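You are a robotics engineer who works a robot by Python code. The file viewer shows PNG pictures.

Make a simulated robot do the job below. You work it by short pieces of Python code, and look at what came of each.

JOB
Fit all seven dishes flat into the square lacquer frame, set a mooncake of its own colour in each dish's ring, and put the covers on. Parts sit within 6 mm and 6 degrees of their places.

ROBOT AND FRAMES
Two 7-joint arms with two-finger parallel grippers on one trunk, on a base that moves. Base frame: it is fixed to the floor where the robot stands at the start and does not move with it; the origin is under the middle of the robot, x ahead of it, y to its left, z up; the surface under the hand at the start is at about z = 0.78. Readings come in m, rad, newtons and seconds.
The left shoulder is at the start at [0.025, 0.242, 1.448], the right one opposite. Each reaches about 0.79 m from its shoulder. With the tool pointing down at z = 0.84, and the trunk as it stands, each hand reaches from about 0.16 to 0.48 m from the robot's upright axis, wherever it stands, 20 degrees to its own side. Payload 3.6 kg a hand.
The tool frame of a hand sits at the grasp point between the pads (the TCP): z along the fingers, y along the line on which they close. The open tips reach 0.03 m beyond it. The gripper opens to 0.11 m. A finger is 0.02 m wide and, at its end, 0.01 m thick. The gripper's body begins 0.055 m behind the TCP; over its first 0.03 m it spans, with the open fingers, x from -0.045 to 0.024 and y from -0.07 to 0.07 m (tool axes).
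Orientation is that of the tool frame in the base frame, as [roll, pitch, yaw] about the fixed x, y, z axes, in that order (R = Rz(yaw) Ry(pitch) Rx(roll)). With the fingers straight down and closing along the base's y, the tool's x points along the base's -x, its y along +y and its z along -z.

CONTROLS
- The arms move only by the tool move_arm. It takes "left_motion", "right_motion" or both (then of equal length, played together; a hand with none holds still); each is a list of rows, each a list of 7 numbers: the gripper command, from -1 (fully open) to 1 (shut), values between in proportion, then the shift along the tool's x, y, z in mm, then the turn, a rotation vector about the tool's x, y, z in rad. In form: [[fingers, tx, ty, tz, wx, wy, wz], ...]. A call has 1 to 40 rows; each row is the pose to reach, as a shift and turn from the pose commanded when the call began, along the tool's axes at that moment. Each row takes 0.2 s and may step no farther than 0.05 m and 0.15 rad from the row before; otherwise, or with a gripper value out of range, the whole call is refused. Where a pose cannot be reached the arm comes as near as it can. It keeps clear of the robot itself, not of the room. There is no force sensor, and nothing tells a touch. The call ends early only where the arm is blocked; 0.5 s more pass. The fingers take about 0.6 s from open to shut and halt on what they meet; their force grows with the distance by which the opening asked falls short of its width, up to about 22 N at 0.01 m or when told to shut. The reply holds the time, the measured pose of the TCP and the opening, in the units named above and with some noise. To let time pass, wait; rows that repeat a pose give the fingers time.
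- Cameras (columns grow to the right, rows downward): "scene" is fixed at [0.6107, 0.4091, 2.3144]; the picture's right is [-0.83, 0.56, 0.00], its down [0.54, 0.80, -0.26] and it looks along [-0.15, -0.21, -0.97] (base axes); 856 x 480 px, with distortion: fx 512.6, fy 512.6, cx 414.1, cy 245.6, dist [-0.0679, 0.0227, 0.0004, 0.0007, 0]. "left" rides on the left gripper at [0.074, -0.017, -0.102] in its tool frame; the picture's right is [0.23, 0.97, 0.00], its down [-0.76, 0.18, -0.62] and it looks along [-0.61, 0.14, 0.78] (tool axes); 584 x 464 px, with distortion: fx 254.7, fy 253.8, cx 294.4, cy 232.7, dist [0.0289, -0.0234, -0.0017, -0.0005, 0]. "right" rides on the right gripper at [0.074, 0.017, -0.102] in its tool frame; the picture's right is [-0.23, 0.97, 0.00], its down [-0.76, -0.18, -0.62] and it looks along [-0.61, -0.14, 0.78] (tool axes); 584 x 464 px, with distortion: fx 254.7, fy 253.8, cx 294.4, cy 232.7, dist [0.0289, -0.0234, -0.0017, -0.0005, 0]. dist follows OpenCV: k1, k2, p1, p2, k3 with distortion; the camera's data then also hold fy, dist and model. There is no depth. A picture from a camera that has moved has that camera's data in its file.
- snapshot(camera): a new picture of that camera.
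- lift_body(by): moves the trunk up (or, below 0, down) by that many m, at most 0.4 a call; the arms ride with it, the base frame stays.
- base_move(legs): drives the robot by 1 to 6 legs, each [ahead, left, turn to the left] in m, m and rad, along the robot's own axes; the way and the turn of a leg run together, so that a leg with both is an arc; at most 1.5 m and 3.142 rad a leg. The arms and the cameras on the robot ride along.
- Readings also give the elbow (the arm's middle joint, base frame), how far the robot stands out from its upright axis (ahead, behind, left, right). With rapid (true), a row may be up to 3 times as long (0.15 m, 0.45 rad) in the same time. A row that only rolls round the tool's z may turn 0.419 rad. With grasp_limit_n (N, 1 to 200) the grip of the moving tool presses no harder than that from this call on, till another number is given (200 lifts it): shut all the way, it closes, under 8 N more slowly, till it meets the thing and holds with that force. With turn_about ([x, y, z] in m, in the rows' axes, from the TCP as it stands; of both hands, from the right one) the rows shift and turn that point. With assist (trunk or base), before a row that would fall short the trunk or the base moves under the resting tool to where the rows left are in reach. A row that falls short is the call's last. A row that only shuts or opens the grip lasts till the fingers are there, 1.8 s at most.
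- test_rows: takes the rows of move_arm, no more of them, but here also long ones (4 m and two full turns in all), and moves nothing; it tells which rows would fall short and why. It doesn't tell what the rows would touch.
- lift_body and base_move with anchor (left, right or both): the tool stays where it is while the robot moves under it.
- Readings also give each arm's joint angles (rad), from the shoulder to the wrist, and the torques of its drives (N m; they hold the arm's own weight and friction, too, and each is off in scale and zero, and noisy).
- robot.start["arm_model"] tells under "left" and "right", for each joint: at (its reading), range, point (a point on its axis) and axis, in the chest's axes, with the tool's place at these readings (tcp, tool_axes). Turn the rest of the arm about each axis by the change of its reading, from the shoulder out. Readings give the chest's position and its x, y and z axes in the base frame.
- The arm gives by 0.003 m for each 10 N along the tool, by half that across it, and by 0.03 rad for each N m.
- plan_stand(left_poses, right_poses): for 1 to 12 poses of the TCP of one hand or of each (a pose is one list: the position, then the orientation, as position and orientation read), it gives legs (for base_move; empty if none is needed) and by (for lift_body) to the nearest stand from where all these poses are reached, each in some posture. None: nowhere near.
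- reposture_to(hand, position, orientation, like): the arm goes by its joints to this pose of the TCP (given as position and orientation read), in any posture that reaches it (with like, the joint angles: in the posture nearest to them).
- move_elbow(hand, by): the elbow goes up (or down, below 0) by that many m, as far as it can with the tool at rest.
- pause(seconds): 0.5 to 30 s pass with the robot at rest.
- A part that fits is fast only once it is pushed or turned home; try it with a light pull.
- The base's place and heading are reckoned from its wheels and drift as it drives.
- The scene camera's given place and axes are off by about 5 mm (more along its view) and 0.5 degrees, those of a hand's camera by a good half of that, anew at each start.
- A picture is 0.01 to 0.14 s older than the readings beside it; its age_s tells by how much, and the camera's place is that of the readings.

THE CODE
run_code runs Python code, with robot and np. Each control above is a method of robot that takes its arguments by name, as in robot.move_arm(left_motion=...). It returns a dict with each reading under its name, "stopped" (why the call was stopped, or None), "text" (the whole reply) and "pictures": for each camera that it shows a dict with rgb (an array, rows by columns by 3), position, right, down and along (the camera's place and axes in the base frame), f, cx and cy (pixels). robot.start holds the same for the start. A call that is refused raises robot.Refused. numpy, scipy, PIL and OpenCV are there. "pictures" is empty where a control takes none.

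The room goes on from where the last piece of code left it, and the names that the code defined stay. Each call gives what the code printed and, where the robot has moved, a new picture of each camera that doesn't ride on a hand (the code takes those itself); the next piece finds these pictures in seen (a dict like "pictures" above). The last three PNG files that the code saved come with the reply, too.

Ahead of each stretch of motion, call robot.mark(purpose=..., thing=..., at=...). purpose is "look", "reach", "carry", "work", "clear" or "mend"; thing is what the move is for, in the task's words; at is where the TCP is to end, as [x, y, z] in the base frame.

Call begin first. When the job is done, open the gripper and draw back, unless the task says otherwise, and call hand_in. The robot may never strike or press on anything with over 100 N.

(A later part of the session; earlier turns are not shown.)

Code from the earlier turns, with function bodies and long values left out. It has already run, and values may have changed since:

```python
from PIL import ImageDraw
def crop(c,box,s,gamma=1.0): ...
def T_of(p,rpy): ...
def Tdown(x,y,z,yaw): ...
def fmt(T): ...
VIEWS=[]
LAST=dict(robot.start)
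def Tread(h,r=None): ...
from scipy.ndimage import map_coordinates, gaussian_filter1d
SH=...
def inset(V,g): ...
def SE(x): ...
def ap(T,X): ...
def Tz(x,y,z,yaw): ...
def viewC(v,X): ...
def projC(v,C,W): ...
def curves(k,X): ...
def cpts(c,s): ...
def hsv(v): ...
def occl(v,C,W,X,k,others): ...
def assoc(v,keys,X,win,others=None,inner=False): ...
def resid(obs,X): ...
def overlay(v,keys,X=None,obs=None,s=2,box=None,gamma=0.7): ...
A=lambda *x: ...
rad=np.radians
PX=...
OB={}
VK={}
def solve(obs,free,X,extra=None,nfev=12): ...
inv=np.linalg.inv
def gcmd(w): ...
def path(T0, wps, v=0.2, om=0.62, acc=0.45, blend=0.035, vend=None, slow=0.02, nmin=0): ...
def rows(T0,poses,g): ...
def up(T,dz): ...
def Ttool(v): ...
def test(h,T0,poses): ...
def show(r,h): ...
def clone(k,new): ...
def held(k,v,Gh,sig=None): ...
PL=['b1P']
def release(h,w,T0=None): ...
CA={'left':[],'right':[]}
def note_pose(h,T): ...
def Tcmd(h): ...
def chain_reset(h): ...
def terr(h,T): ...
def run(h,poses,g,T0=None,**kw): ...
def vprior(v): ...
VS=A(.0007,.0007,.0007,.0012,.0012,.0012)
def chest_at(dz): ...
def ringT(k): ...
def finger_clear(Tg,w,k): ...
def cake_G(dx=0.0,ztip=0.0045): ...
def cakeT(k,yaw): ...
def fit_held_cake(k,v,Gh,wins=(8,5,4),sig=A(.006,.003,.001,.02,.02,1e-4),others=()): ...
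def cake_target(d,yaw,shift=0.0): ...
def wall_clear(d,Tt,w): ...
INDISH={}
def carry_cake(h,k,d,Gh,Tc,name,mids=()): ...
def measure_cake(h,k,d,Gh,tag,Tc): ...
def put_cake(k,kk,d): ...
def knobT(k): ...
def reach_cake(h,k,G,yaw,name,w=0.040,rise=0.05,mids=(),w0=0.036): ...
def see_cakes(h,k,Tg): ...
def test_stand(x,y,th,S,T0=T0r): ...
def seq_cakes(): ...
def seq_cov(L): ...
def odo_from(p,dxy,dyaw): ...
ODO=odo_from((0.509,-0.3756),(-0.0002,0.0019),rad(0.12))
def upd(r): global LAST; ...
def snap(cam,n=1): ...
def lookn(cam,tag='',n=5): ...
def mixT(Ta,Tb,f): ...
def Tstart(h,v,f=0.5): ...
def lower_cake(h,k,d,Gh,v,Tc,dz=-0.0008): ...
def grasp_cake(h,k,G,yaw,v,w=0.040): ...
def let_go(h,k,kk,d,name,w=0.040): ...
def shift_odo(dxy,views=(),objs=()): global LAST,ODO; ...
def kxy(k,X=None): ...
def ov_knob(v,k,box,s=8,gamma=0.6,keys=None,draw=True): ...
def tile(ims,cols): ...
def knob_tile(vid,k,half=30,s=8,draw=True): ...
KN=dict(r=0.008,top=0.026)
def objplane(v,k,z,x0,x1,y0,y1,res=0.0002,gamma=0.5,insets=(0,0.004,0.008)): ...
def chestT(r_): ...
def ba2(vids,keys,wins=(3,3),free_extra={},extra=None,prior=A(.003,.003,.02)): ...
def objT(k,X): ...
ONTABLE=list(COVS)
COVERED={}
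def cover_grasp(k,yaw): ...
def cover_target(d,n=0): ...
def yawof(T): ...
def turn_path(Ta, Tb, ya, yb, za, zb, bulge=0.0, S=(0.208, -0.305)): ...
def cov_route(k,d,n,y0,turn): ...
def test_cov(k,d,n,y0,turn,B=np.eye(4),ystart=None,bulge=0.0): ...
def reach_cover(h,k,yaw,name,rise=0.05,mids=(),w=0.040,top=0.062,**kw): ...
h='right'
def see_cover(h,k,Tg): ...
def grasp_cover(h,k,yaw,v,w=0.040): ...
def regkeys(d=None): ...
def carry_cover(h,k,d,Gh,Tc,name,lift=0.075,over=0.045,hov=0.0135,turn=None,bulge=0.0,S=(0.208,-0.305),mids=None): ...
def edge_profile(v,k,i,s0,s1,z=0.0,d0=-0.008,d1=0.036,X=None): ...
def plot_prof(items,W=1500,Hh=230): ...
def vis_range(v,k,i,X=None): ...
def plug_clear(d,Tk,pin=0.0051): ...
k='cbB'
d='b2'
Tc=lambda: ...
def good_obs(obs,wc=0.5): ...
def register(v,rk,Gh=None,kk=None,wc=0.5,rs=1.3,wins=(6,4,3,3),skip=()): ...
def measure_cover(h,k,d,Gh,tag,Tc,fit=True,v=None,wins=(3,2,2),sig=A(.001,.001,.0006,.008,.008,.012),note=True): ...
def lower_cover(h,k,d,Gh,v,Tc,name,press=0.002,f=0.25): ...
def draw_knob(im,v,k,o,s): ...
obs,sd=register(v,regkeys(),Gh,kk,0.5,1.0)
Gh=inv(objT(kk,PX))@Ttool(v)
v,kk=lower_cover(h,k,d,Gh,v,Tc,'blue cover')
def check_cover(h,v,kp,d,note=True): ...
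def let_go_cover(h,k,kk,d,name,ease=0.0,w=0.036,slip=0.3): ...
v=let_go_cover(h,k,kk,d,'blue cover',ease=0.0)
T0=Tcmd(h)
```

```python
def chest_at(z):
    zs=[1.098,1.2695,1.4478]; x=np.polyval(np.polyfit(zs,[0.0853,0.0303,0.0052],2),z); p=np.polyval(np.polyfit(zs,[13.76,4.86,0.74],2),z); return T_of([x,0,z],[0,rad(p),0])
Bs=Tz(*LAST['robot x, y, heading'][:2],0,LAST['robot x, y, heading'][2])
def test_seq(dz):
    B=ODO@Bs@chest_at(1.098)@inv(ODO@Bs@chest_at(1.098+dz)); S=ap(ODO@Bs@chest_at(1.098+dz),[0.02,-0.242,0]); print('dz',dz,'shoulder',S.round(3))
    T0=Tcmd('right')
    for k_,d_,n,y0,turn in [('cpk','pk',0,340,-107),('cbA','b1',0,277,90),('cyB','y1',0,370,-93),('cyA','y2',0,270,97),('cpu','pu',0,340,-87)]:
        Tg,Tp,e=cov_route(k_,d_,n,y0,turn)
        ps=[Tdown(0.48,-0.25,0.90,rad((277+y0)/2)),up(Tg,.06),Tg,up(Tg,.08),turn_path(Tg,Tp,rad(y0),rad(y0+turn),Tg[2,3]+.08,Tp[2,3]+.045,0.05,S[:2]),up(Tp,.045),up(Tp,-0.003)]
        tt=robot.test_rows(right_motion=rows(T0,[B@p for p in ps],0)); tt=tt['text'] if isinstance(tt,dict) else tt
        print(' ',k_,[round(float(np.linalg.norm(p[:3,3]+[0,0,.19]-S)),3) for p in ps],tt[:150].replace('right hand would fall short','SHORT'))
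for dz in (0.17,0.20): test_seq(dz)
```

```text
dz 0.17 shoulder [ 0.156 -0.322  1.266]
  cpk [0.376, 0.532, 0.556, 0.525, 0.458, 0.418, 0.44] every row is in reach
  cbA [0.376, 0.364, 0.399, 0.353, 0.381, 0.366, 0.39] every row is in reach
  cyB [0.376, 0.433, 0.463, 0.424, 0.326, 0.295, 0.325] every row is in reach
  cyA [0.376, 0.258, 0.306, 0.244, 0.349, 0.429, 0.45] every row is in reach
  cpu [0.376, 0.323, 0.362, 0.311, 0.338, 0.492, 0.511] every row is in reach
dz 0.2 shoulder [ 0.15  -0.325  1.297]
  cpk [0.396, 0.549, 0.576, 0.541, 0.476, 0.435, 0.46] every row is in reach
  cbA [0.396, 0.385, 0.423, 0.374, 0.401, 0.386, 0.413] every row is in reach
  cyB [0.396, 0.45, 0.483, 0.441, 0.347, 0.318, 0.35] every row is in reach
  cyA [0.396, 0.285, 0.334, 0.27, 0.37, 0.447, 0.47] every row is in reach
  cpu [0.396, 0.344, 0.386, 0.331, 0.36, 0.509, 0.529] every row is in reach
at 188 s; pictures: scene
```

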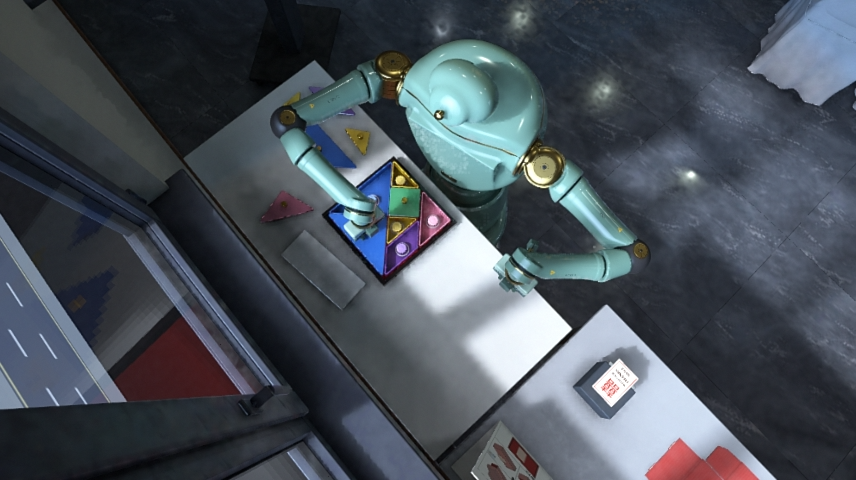

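```python
robot.mark(purpose='clear',thing='blue cover',at=up(Tread(h),0.19)[:3,3].tolist())
r=upd(robot.lift_body(by=0.19)); show(r,h); show(r,'left'); print(r['stopped'])
chain_reset('right'); chain_reset('left')
SHO=ap(ODO@chestT(r),[0.02,-0.242,0]); print(SHO)
v=lookn(h,'after lift',8); rk=regkeys(); VK[v['id']]=rk+[c for j,c in INDISH.items() if j not in COVERED]+ONTABLE
obs,sd=register(v,rk+ONTABLE,None,None,1.0,1.5); note_pose(h,Ttool(v)); print(fmt(Ttool(v)),(PX['view%d'%v['id']]*1000).round(1))
im=overlay(v,rk+ONTABLE,obs=obs,s=3,box=(0,0,584,330))
for j in list(COVERED.values()): draw_knob(im,v,j,(0,0),3)
im.save('right.png'); crop(v,(0,0,584,330),3,0.7).save('grip.png')
```

```text
t 191.2 stopped None ([483.5, -40.1, 1047.5], [179.68, 0.29, -82.96]) w 0.0364 q [1.72, 0.46, -1.82, 1.71, 2.09, -1.6, 0.39] elbow [0.463, -0.326, 1.3] chest [0.0466, -0.108, 1.285]
t 191.2 stopped None ([243.1, 326.0, 1111.5], [-179.79, -0.23, -168.62]) w 0.0398 q [1.34, 1.26, -1.16, 2.16, 2.3, -2.14, 1.44] elbow [-0.02, 0.437, 1.258] chest [0.0466, -0.108, 1.285]
None
[ 0.15351548 -0.32363832  1.2835282 ]
([483.7, -41.0, 1046.5], [179.69, 0.41, -82.98]) [-1.1 -1.6  1.6 -0.6  1.2  0.3]
at 191 s; pictures: scene, right.png, grip.png
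```

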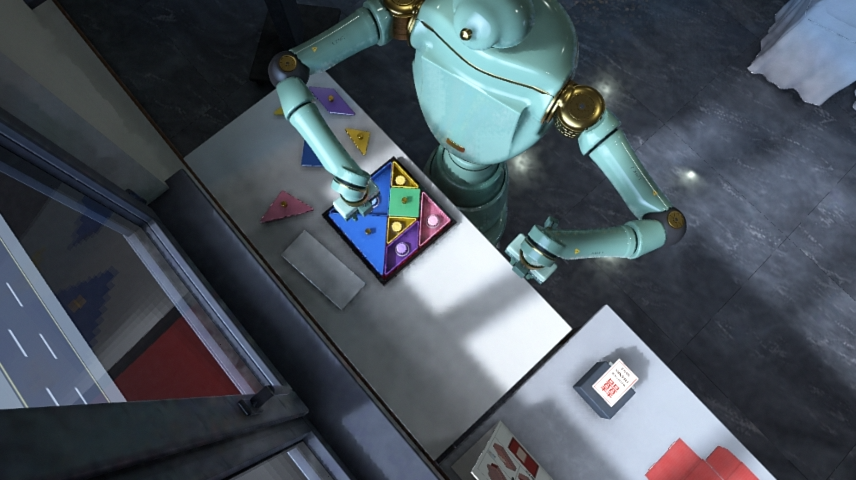

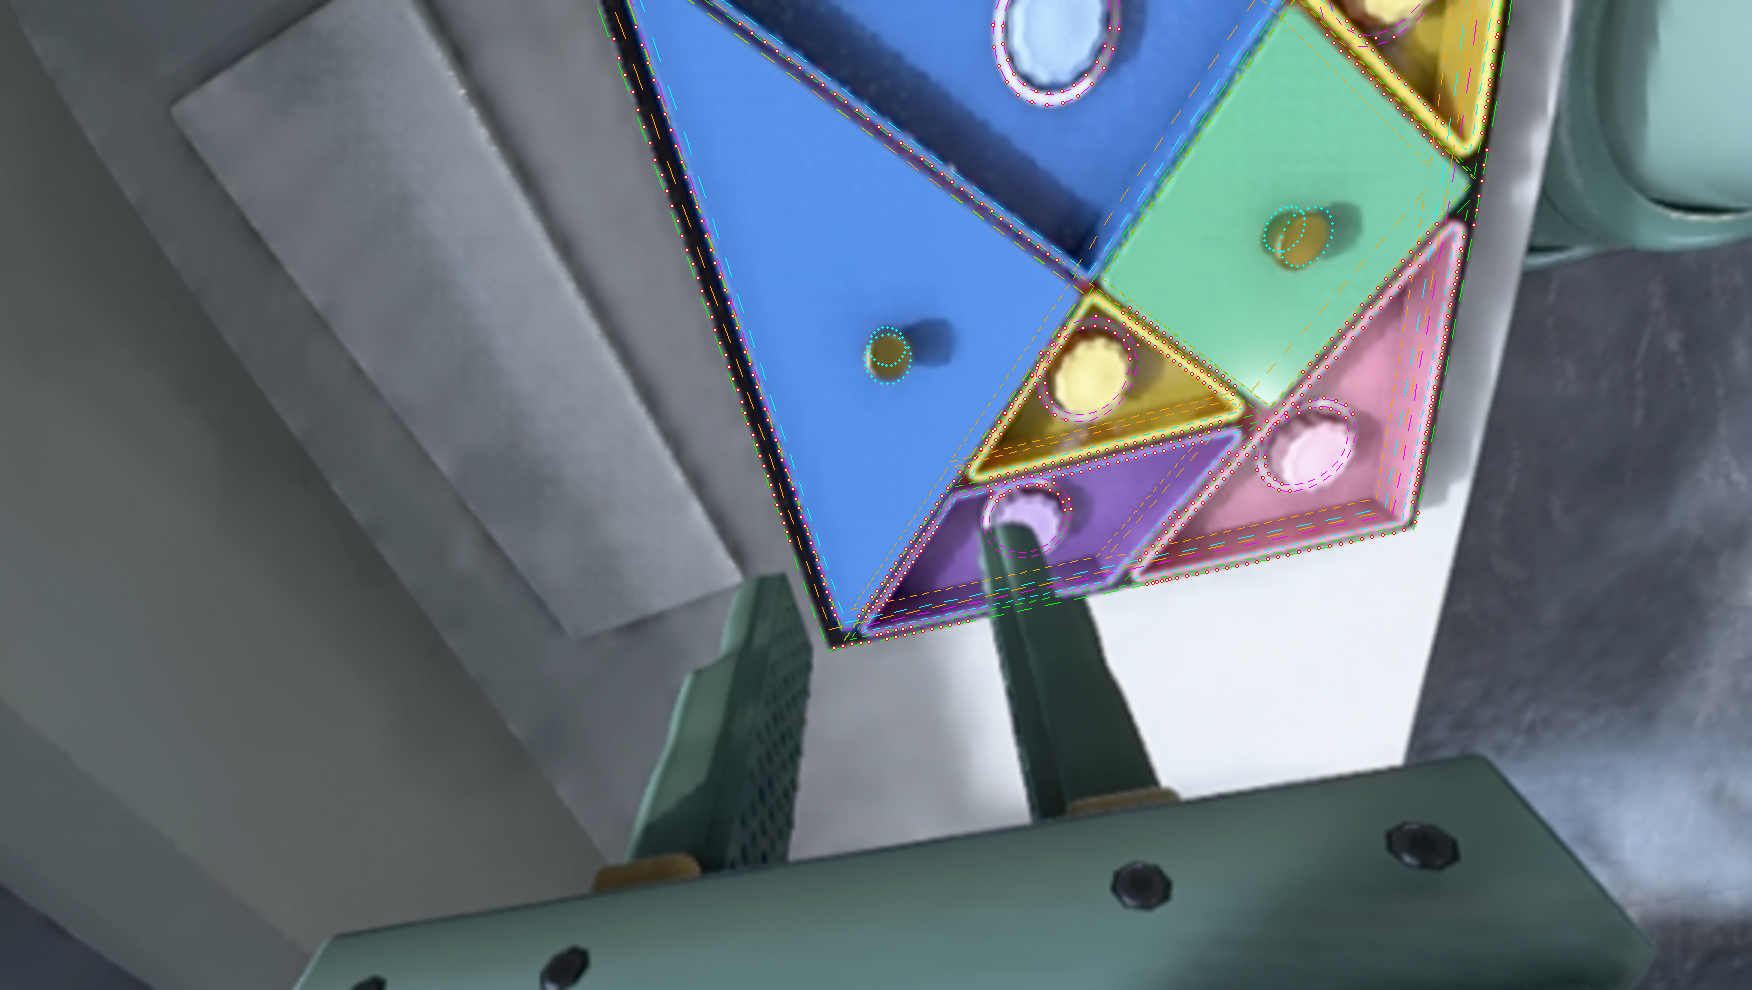

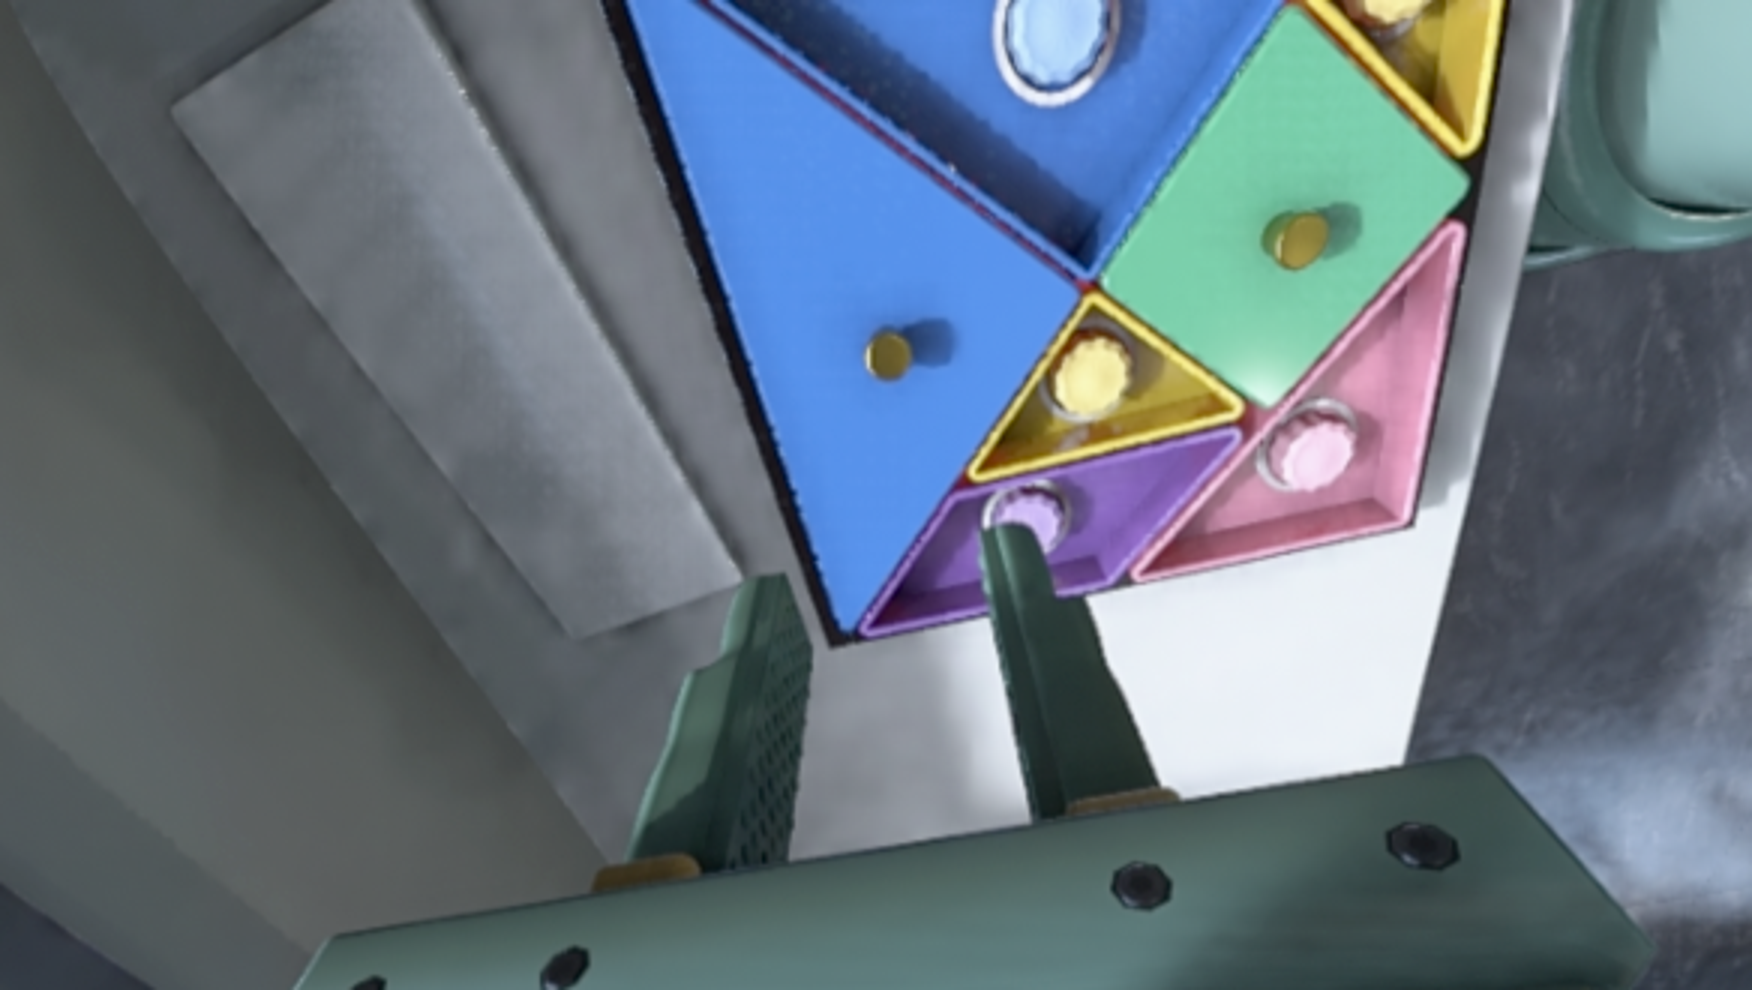

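```python
PX['ktr']=A(0.0087); PX['ktz']=A(0.025); PX['kbr']=A(0.007); PX['kbz']=A(0.008)
if 'curves0' not in globals(): curves0=curves; assoc0=assoc
KFLAG=[True]
def curves(k,X):
    out=curves0(k,X)
    if KFLAG[0] and OB[k]['kind']=='cover':
        c=kxy(k,X); out['kt',0]=('circ',np.r_[c,X['ktz'][0]],X['ktr'][0]); out['kb',0]=('circ',np.r_[c,X['kbz'][0]],X['kbr'][0])
    return out
def assoc_knob(v,k,X,win,others):
    if v['cam']=='scene' or OB[k]['col']=='yellow': return []
    C=viewC(v,X); hsv(v); G=v['_g']; T=objT(k,X); cl=ap(inv(T),C[:3,3]); cs=curves(k,X); obs=[]
    cv_=np.array({'blue':[-.6,-.2,.8],'green':[-.8,.3,.5],'pink':[-.1,-.6,.8],'purple':[-.2,-.6,.8]}[OB[k]['col']])
    for key in (('kt',0),('kb',0)):
        c=cs[key]; s=np.arange(24)/24; Wl=cpts(c,s); dd=cl[:2]-Wl[:,:2]; n2=(Wl[:,:2]-c[1][:2])/c[2]; ratio=(dd*n2).sum(1)/(cl[2]-0.016)
        s=s[ratio<0.05] if key[0]=='kt' else s[ratio>0.3]
        if len(s)<2: continue
        W=ap(T,cpts(c,s)); uv=projC(v,C,W); ok=(uv[:,0]>win+4)&(uv[:,0]<G.shape[1]-win-5)&(uv[:,1]>win+4)&(uv[:,1]<G.shape[0]-win-5)
        if not ok.any(): continue
        ok&=~occl(v,C,W,X,k,others)
        Q=cl+(cpts(c,s)-cl)*((0.008-cl[2])/(c[1][2]-cl[2])); V,N=inset(SH[OB[k]['shape']]*X['a'][0],0.005); ok&=((Q[:,:2]@N.T)<(N*V).sum(1)).all(1)
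        if ok.sum()<2: continue
        s=s[ok]; uv=uv[ok]; t=projC(v,C,ap(T,cpts(c,s+1e-3)))-uv; t/=np.linalg.norm(t,axis=1)[:,None]; n=np.c_[t[:,1],-t[:,0]]
        n*=np.sign(((projC(v,C,ap(T,cpts((c[0],c[1],c[2]+1e-3),s)))-uv)*n).sum(1))[:,None]
        dv=np.arange(-win-1,win+1.01,0.25); Pp=uv[:,None,:]+dv[None,:,None]*n[:,None,:]
        prof=np.stack([map_coordinates(G[...,ch],[Pp[...,1],Pp[...,0]],order=1,mode='nearest') for ch in range(3)],-1)
        sc=(gaussian_filter1d(prof,2.0,axis=1,order=1)*4)@cv_*np.exp(-0.5*(dv/(1.2*win))**2); sc[:,:4]=0; sc[:,-4:]=0
        j=sc.argmax(1); good=(j>4)&(j<len(dv)-5)&(sc[np.arange(len(j)),j]>3)
        if good.sum()>=2: obs.append(dict(v=v,k=k,key=key,s=s[good],pm=(uv+dv[j][:,None]*n)[good],n=n[good],w=0.8))
    return obs
def assoc(v,keys,X,win,others=None,inner=False):
    KFLAG[0]=False
    try: obs=assoc0(v,keys,X,win,others,inner)
    finally: KFLAG[0]=True
    for k_ in keys:
        if OB[k_]['kind']=='cover': obs+=assoc_knob(v,k_,X,win,others if others is not None else keys)
    return obs
def good_obs(obs,wc=0.5):
    out=[]
    for o in obs:
        if OB[o['k']]['kind']=='cover' and OB[o['k']]['base']!='table':
            if o['key'][0]=='bot' or wc==0: continue
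            o=dict(o,w=wc*o.get('w',1))
        out.append(o)
    return out
def ba2(vids,keys,wins=(3,3),free_extra={},extra=None,prior=A(.003,.003,.02),quiet=False):
    for win in wins:
        obs=[]
        for i in vids:
            w=VIEWS[i]; obs+=good_obs(assoc(w,[k_ for k_ in VK[i] if OB[k_]['kind']!='cake' and OB[k_]['base']!='air'],PX,2 if w['cam']=='scene' else win,others=VK[i],inner=w.get('inner',False)),1.0)
        free={k_:(None,prior) for k_ in keys if any(o['k']==k_ for o in obs)}
        for i in vids:
            if VIEWS[i]['cam']!='scene': free['view%d'%i]=(vprior(VIEWS[i]),VIEWS[i].get('VS',VS))
        free.update(free_extra)
        sd=solve(obs,free,PX,extra=extra,nfev=5)
    rr=resid(obs,PX)
    if not quiet:
      for i in vids:
        r_=np.concatenate([x for x,o in zip(rr,obs) if o['v']['id']==i] or [np.zeros(1)]); print('view',i,len(r_),'med %.2f'%np.median(np.abs(r_)),(PX.get('view%d'%i,np.zeros(6))*1000).round(1))
    return obs,sd
# knob shape from on-table views (covers that were moved by the grip get their own keys)
clone('cgr','cgr_0'); clone('cbB','cbB_0')
for i in (1,4,7,65,66,70,75,72,73,82,83,95,100):
    VK[i]=[{'cgr':'cgr_0','cbB':'cbB_0'}.get(j,j) for j in VK[i]]
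obs,sd=ba2([65,66,70,75,72,82,95,100],['cgr_0','cbB_0']+ONTABLE,wins=(3,3),free_extra={'ktr':(0.0087,0.001),'ktz':(0.025,0.002),'kbr':(0.007,0.001),'kbz':(0.008,0.001)})
for j in ['ktr','ktz','kbr','kbz']: print(j,(PX[j]*1000).round(2),(sd[j]*1000).round(2))
p0={j:PX[j].copy() for j in PL+['F','cgrP','cbBP','pd']}
obs,sd=ba2([99,102,103,104,105],['cgrP','cbBP'],wins=(4,3,3),free_extra={'pd':(0.0035,0.002)})
for j in ['cgrP','cbBP']: print(j,((PX[j]-p0[j])*[1000,1000,57.3]).round(2),(sd[j]*[1000,1000,57.3]).round(2))
print('pd',PX['pd'],sd['pd'],plug_clear('gr',objT('cgrP',PX)),plug_clear('b2',objT('cbBP',PX)))
overlay(v,['cgrP','cbBP'],obs=[o for o in obs if o['v'] is v],s=6,box=(250,0,520,200)).save('right.png')
```

```text
view 65 649 med 0.24 [ 2.2 -0.4  1.7  0.8 -0.3 -0.4]
view 66 595 med 0.28 [ 2.3 -0.6  3.6 -1.5  3.  -0.4]
view 70 151 med 0.12 [ 1.5 -0.5  2.2 -0.4 -1.5  3. ]
view 75 64 med 0.20 [ 0.5 -0.5  1.3  0.2  2.  -0.7]
view 72 569 med 0.24 [ 0.9 -0.4  0.6 -0.6  1.  -0. ]
view 82 518 med 0.21 [ 1.7 -0.1  2.2  0.7  0.2 -0.4]
view 95 117 med 0.21 [ 1.6 -0.5  3.3 -4.4 -1.3  3.1]
view 100 151 med 0.15 [-1.1  1.2  3.  -0.8  1.  -1.1]
ktr [8.5] [0.09]
ktz [25.21] [0.15]
kbr [6.87] [0.14]
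kbz [8.69] [0.17]
view 99 406 med 0.21 [-1.6 -1.2  0.1  0.1  3.3  0.4]
view 102 183 med 0.25 [-0.5 -1.3 -0.6 -1.7  0.3 -0.1]
view 103 209 med 0.26 [-2.3 -1.1  0.1  1.4 -0.3 -4.4]
view 104 231 med 0.26 [-0.9  0.8  0.7 -1.4  1.5 -4. ]
view 105 736 med 0.22 [-1.3 -1.4  2.   0.3  1.5  0.6]
cgrP [1.   1.74 0.27] [0.09 0.08 0.12]
cbBP [ 0.28 -0.14  0.04] [0.1  0.14 0.08]
pd [0.00337597] [0.00010936] ([2.9, 0.8, -0.0, 2.1], [-3.4, -3.4, -3.4, -3.4]) ([0.6, 1.4, 1.3], [-3.4, -3.4, -3.4])
at 191 s; pictures: right.png
```

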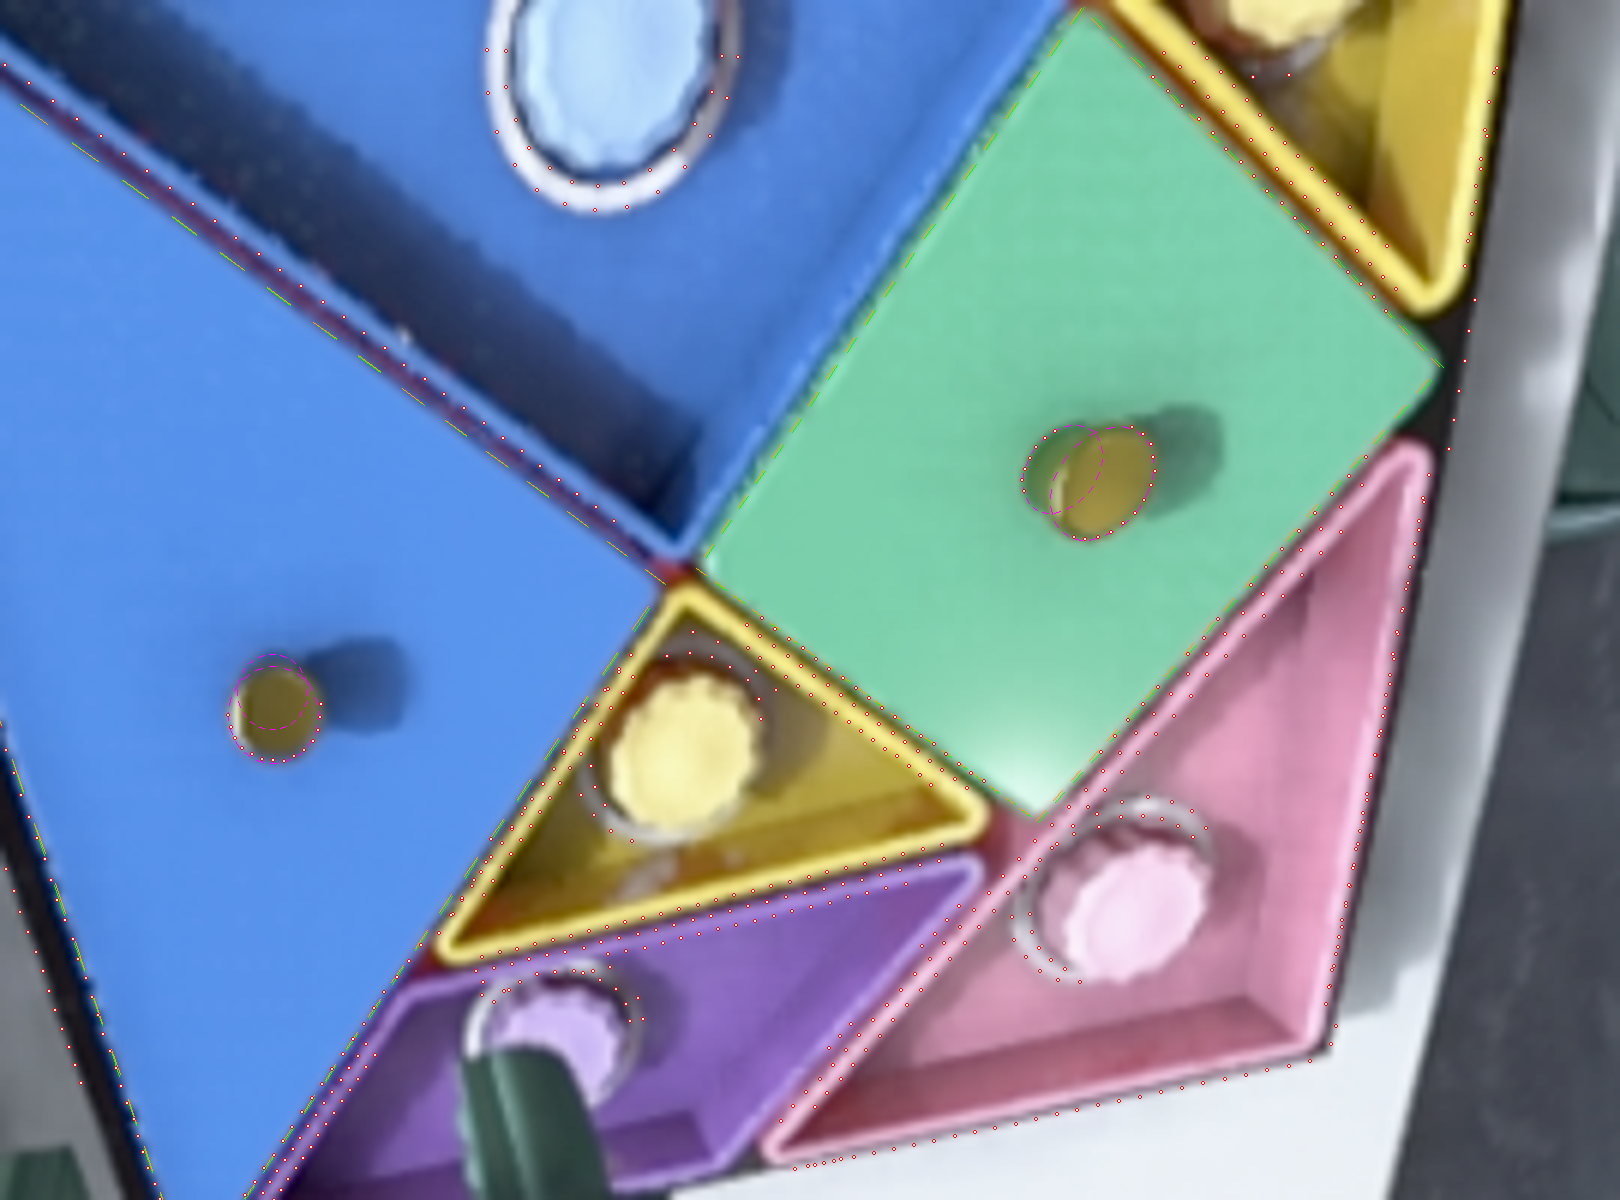

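```python
KN=dict(r=0.0085,top=0.0252)
k='cbA'; d='b1'; yaw=PX['cbA'][2]+2*np.pi; print(np.degrees(yaw))
v=reach_cover(h,k,yaw,'blue cover',rise=0,w=0.036,top=0.075)
```

```text
277.31100019571517
12 every row is in reach
t 193.9 stopped None ([461.5, -374.2, 850.8], [179.74, -0.11, -82.5]) w 0.0364 q [1.25, 1.29, -1.98, 1.89, 1.42, -1.03, -0.27] elbow [0.354, -0.563, 1.233] chest [0.0455, -0.1083, 1.29]
    ["right joints allow a turn about the tool's z of: [3.142, -2.618]"]
106 ([462.1, -374.6, 850.1], [179.87, 0.08, -82.64]) ([460.7, -374.2, 822.9], [180.0, 0.0, -82.69]) moved [-0.8 -1.  -0.1] n 207 med 0.25 [('kb', 0), ('kt', 0), ('top', 0), ('top', 1), ('top', 2)] [-0.5 -1.   1.1 -3.1 -0.2 -0.2]
at 194 s; pictures: scene, right.png
```

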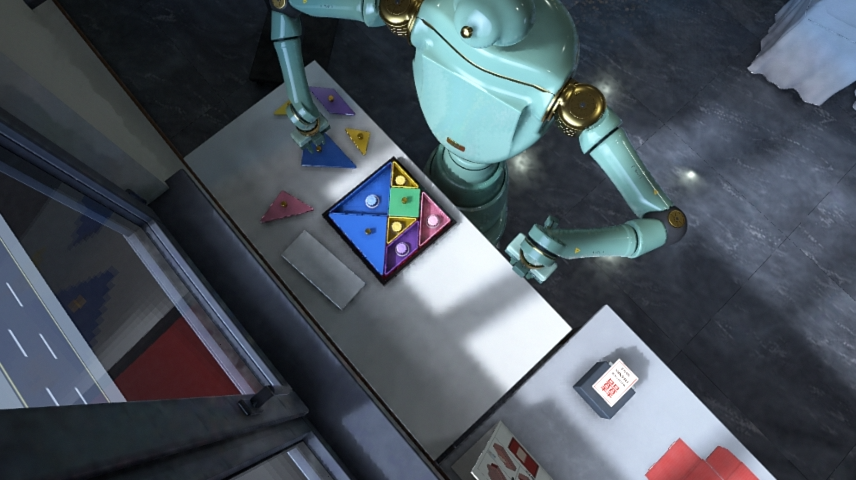

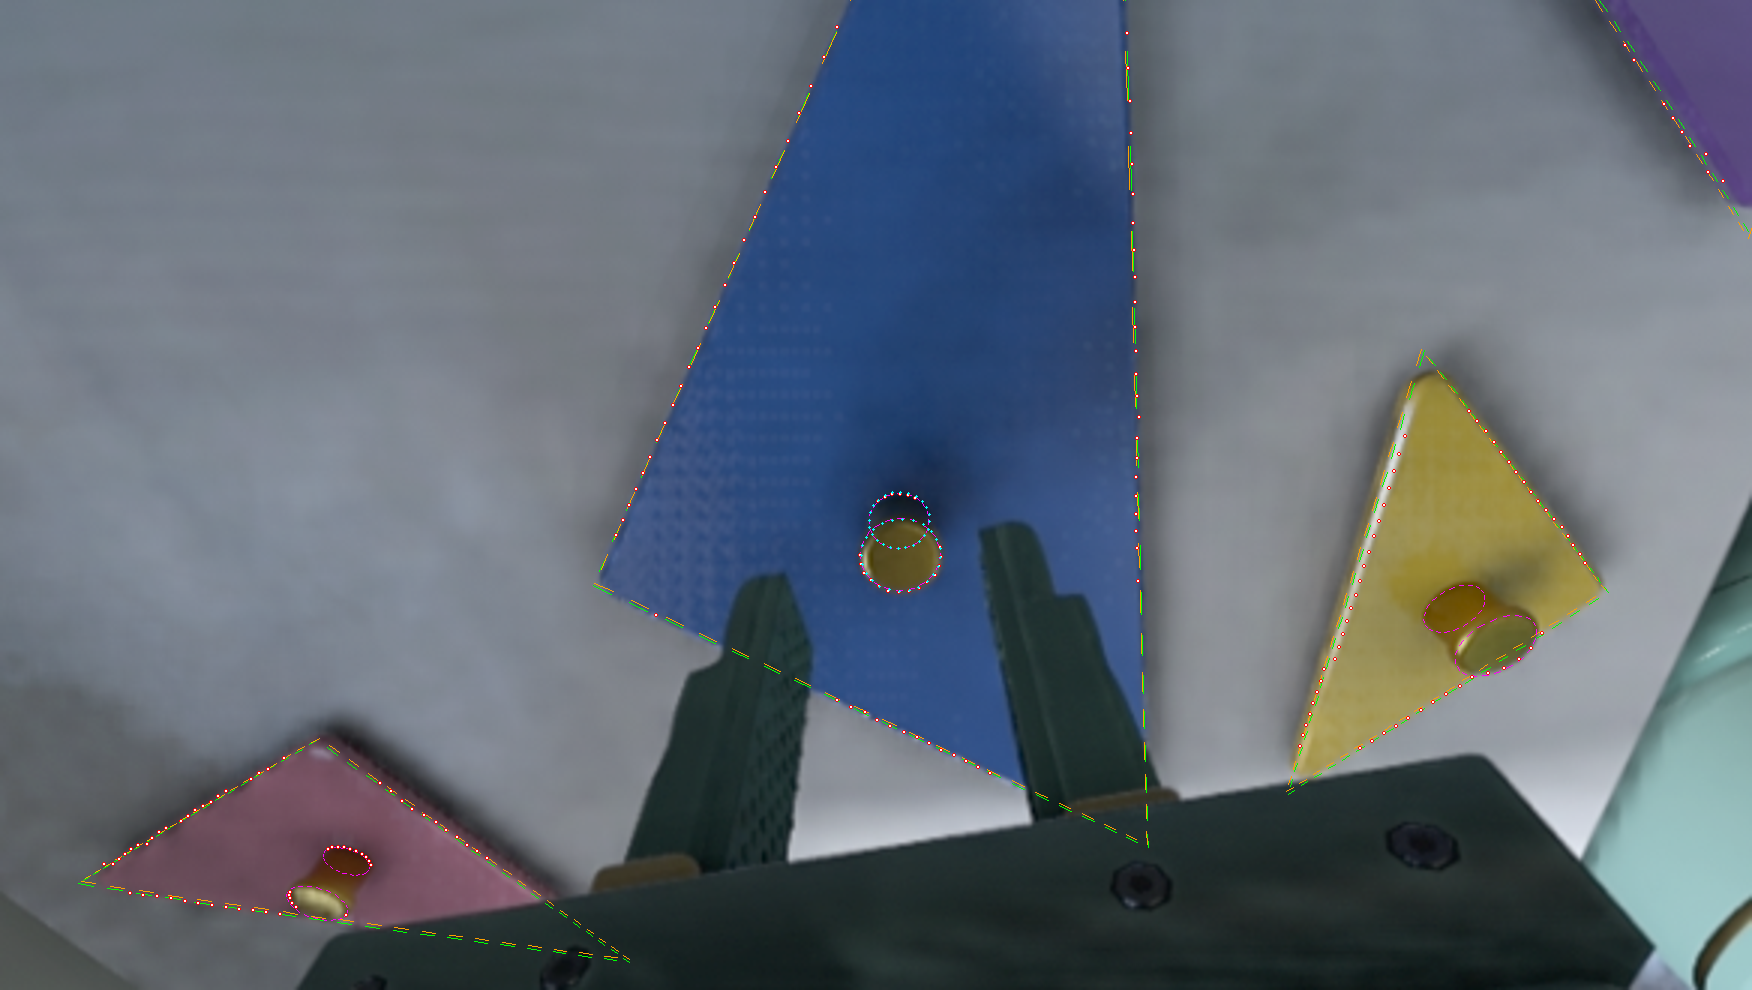

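```python
v,Gh,r=grasp_cover(h,k,yaw,v,w=0.036); vgrip=v
```

```text
t 196.0 stopped None ([459.0, -373.8, 823.7], [-179.56, -0.11, -82.33]) w 0.0171 q [1.19, 1.24, -1.99, 1.83, 1.35, -0.95, -0.26] elbow [0.357, -0.554, 1.223] chest [0.0456, -0.1083, 1.2899]
    ["right joints allow a turn about the tool's z of: [3.142, -2.793]"]
107 ([458.2, -373.9, 822.6], [-179.57, -0.01, -82.71]) ([459.9, -375.1, 822.9], [180.0, 0.0, -82.69]) moved [-1.4  1.  -0.2] Gh ([-0.3, 10.5, 42.8], [-179.57, -0.01, 0.28]) knob in tool [ 0.3 -0.2 16.8] n 145 med 0.23 [('kb', 0), ('kt', 0), ('top', 0), ('top', 1), ('top', 2)] ('track err', [-1.1, 0.7, -0.5, 1.4, -5.0, -0.9])
at 196 s; pictures: scene, grip.png
```

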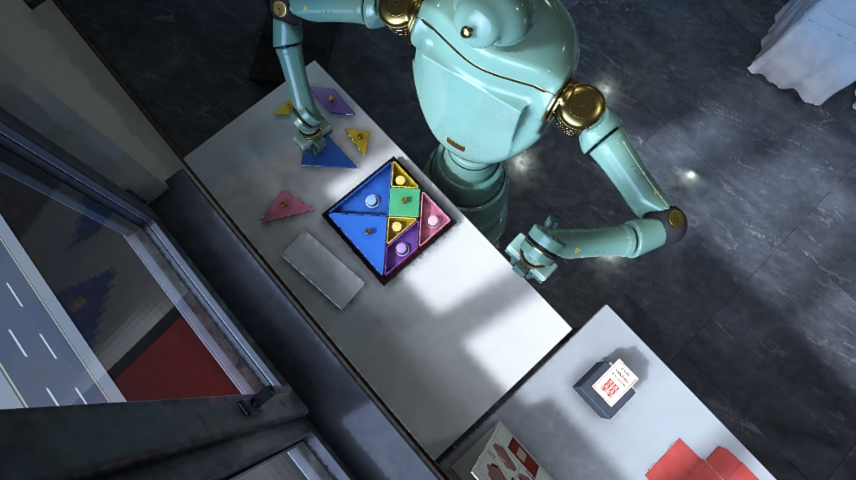

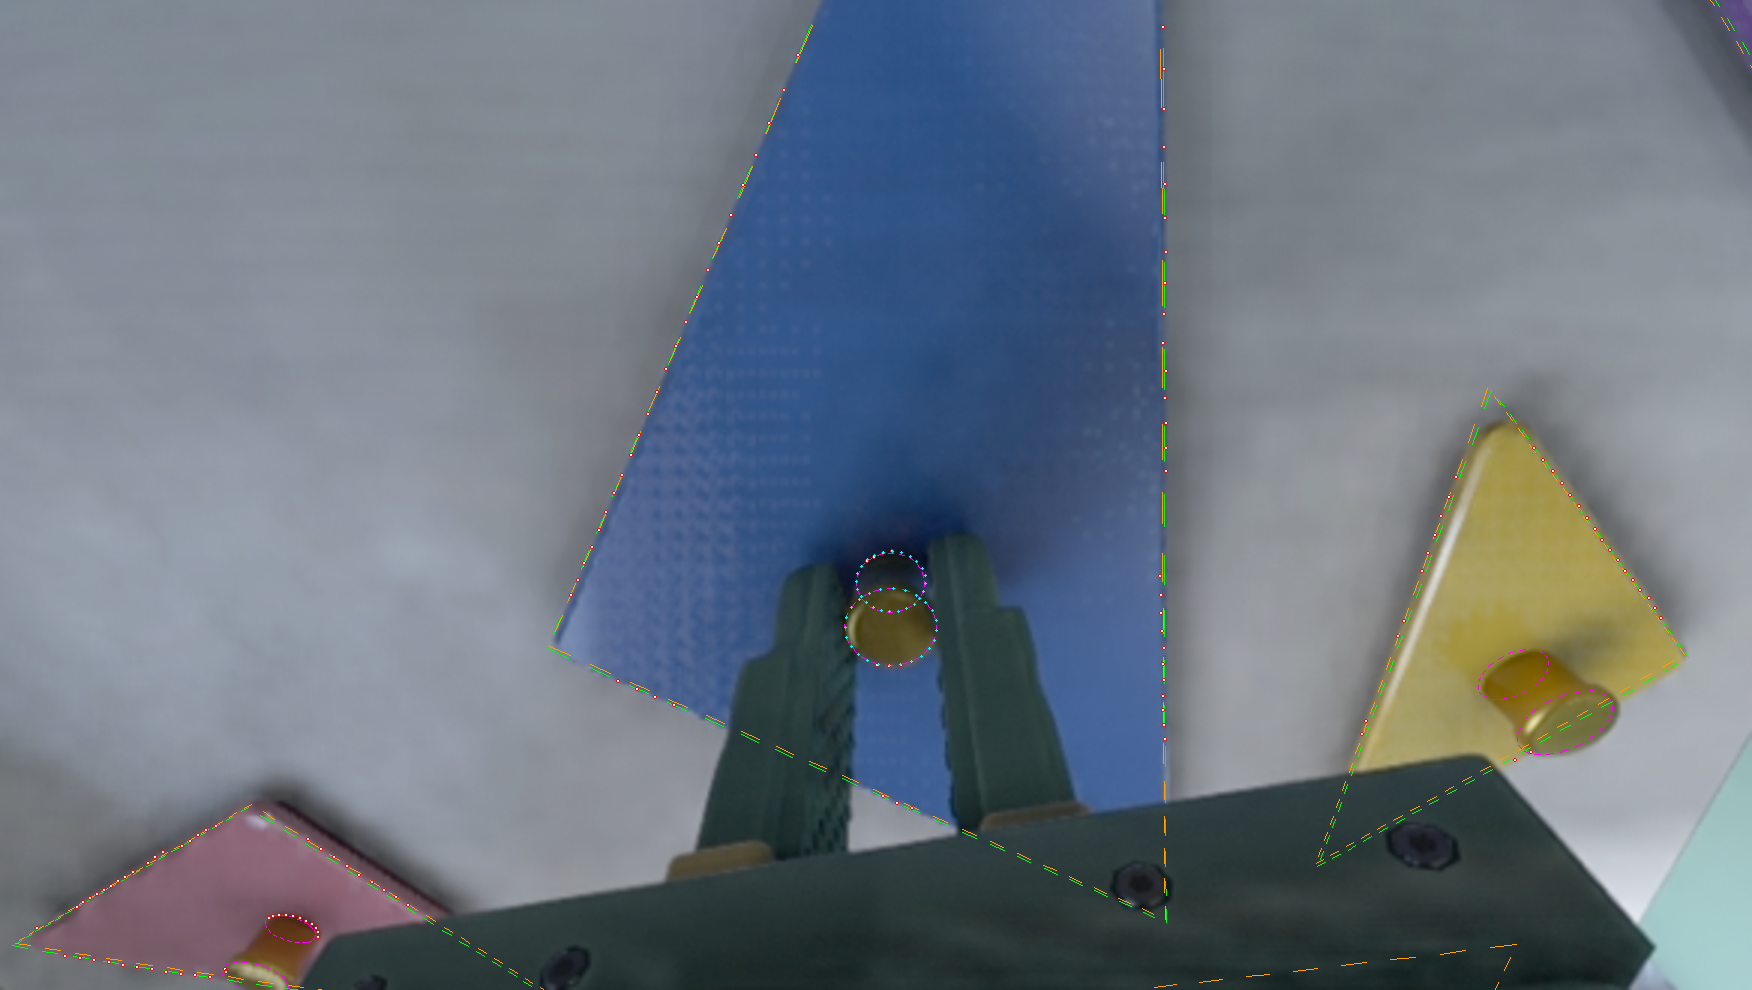

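```python
Tc=lambda: cover_target(d,0)
v,kk=carry_cover(h,k,d,Gh,Tc,'blue cover',lift=0.077,over=0.04,hov=0.0112)
```

```text
17 91 every row is in reach
t 199.8 stopped None ([411.9, -127.2, 872.5], [-179.45, 0.0, 8.26]) w 0.0171 q [1.34, 0.64, -1.96, 1.91, 1.48, -1.33, -1.11] elbow [0.446, -0.387, 1.196] chest [0.0452, -0.1101, 1.2874]
    ["right joints allow a turn about the tool's z of: [4.014, -1.92]"]
view 108 n 268 med 0.31 corr [ 1.  -1.1 -0.4 -0.9 -0.4 -1.5] sd [0.2 0.2 0.1 0.9 0.9 0.9] own rim pts 0
  without slip ([-0.6, -0.9, 12.2], [0.21, -0.12, 0.05]) slip in hand [ 0.2 -0.2  0.6  0.1  0.1  0.2] n 69 [('kb', 0), ('kt', 0), ('top', 0), ('top', 1), ('top', 2)]
  cover off target ([-0.3, -1.1, 12.7], [0.27, -0.05, 0.22]) plug play / corner height over rim ([-0.1, 2.1, 1.8], [9.1, 9.3, 9.7]) ('track err', [-0.1, -1.0, 0.7, 3.1, -1.9, -0.0])
at 200 s; pictures: scene, right.png, grip.png
```

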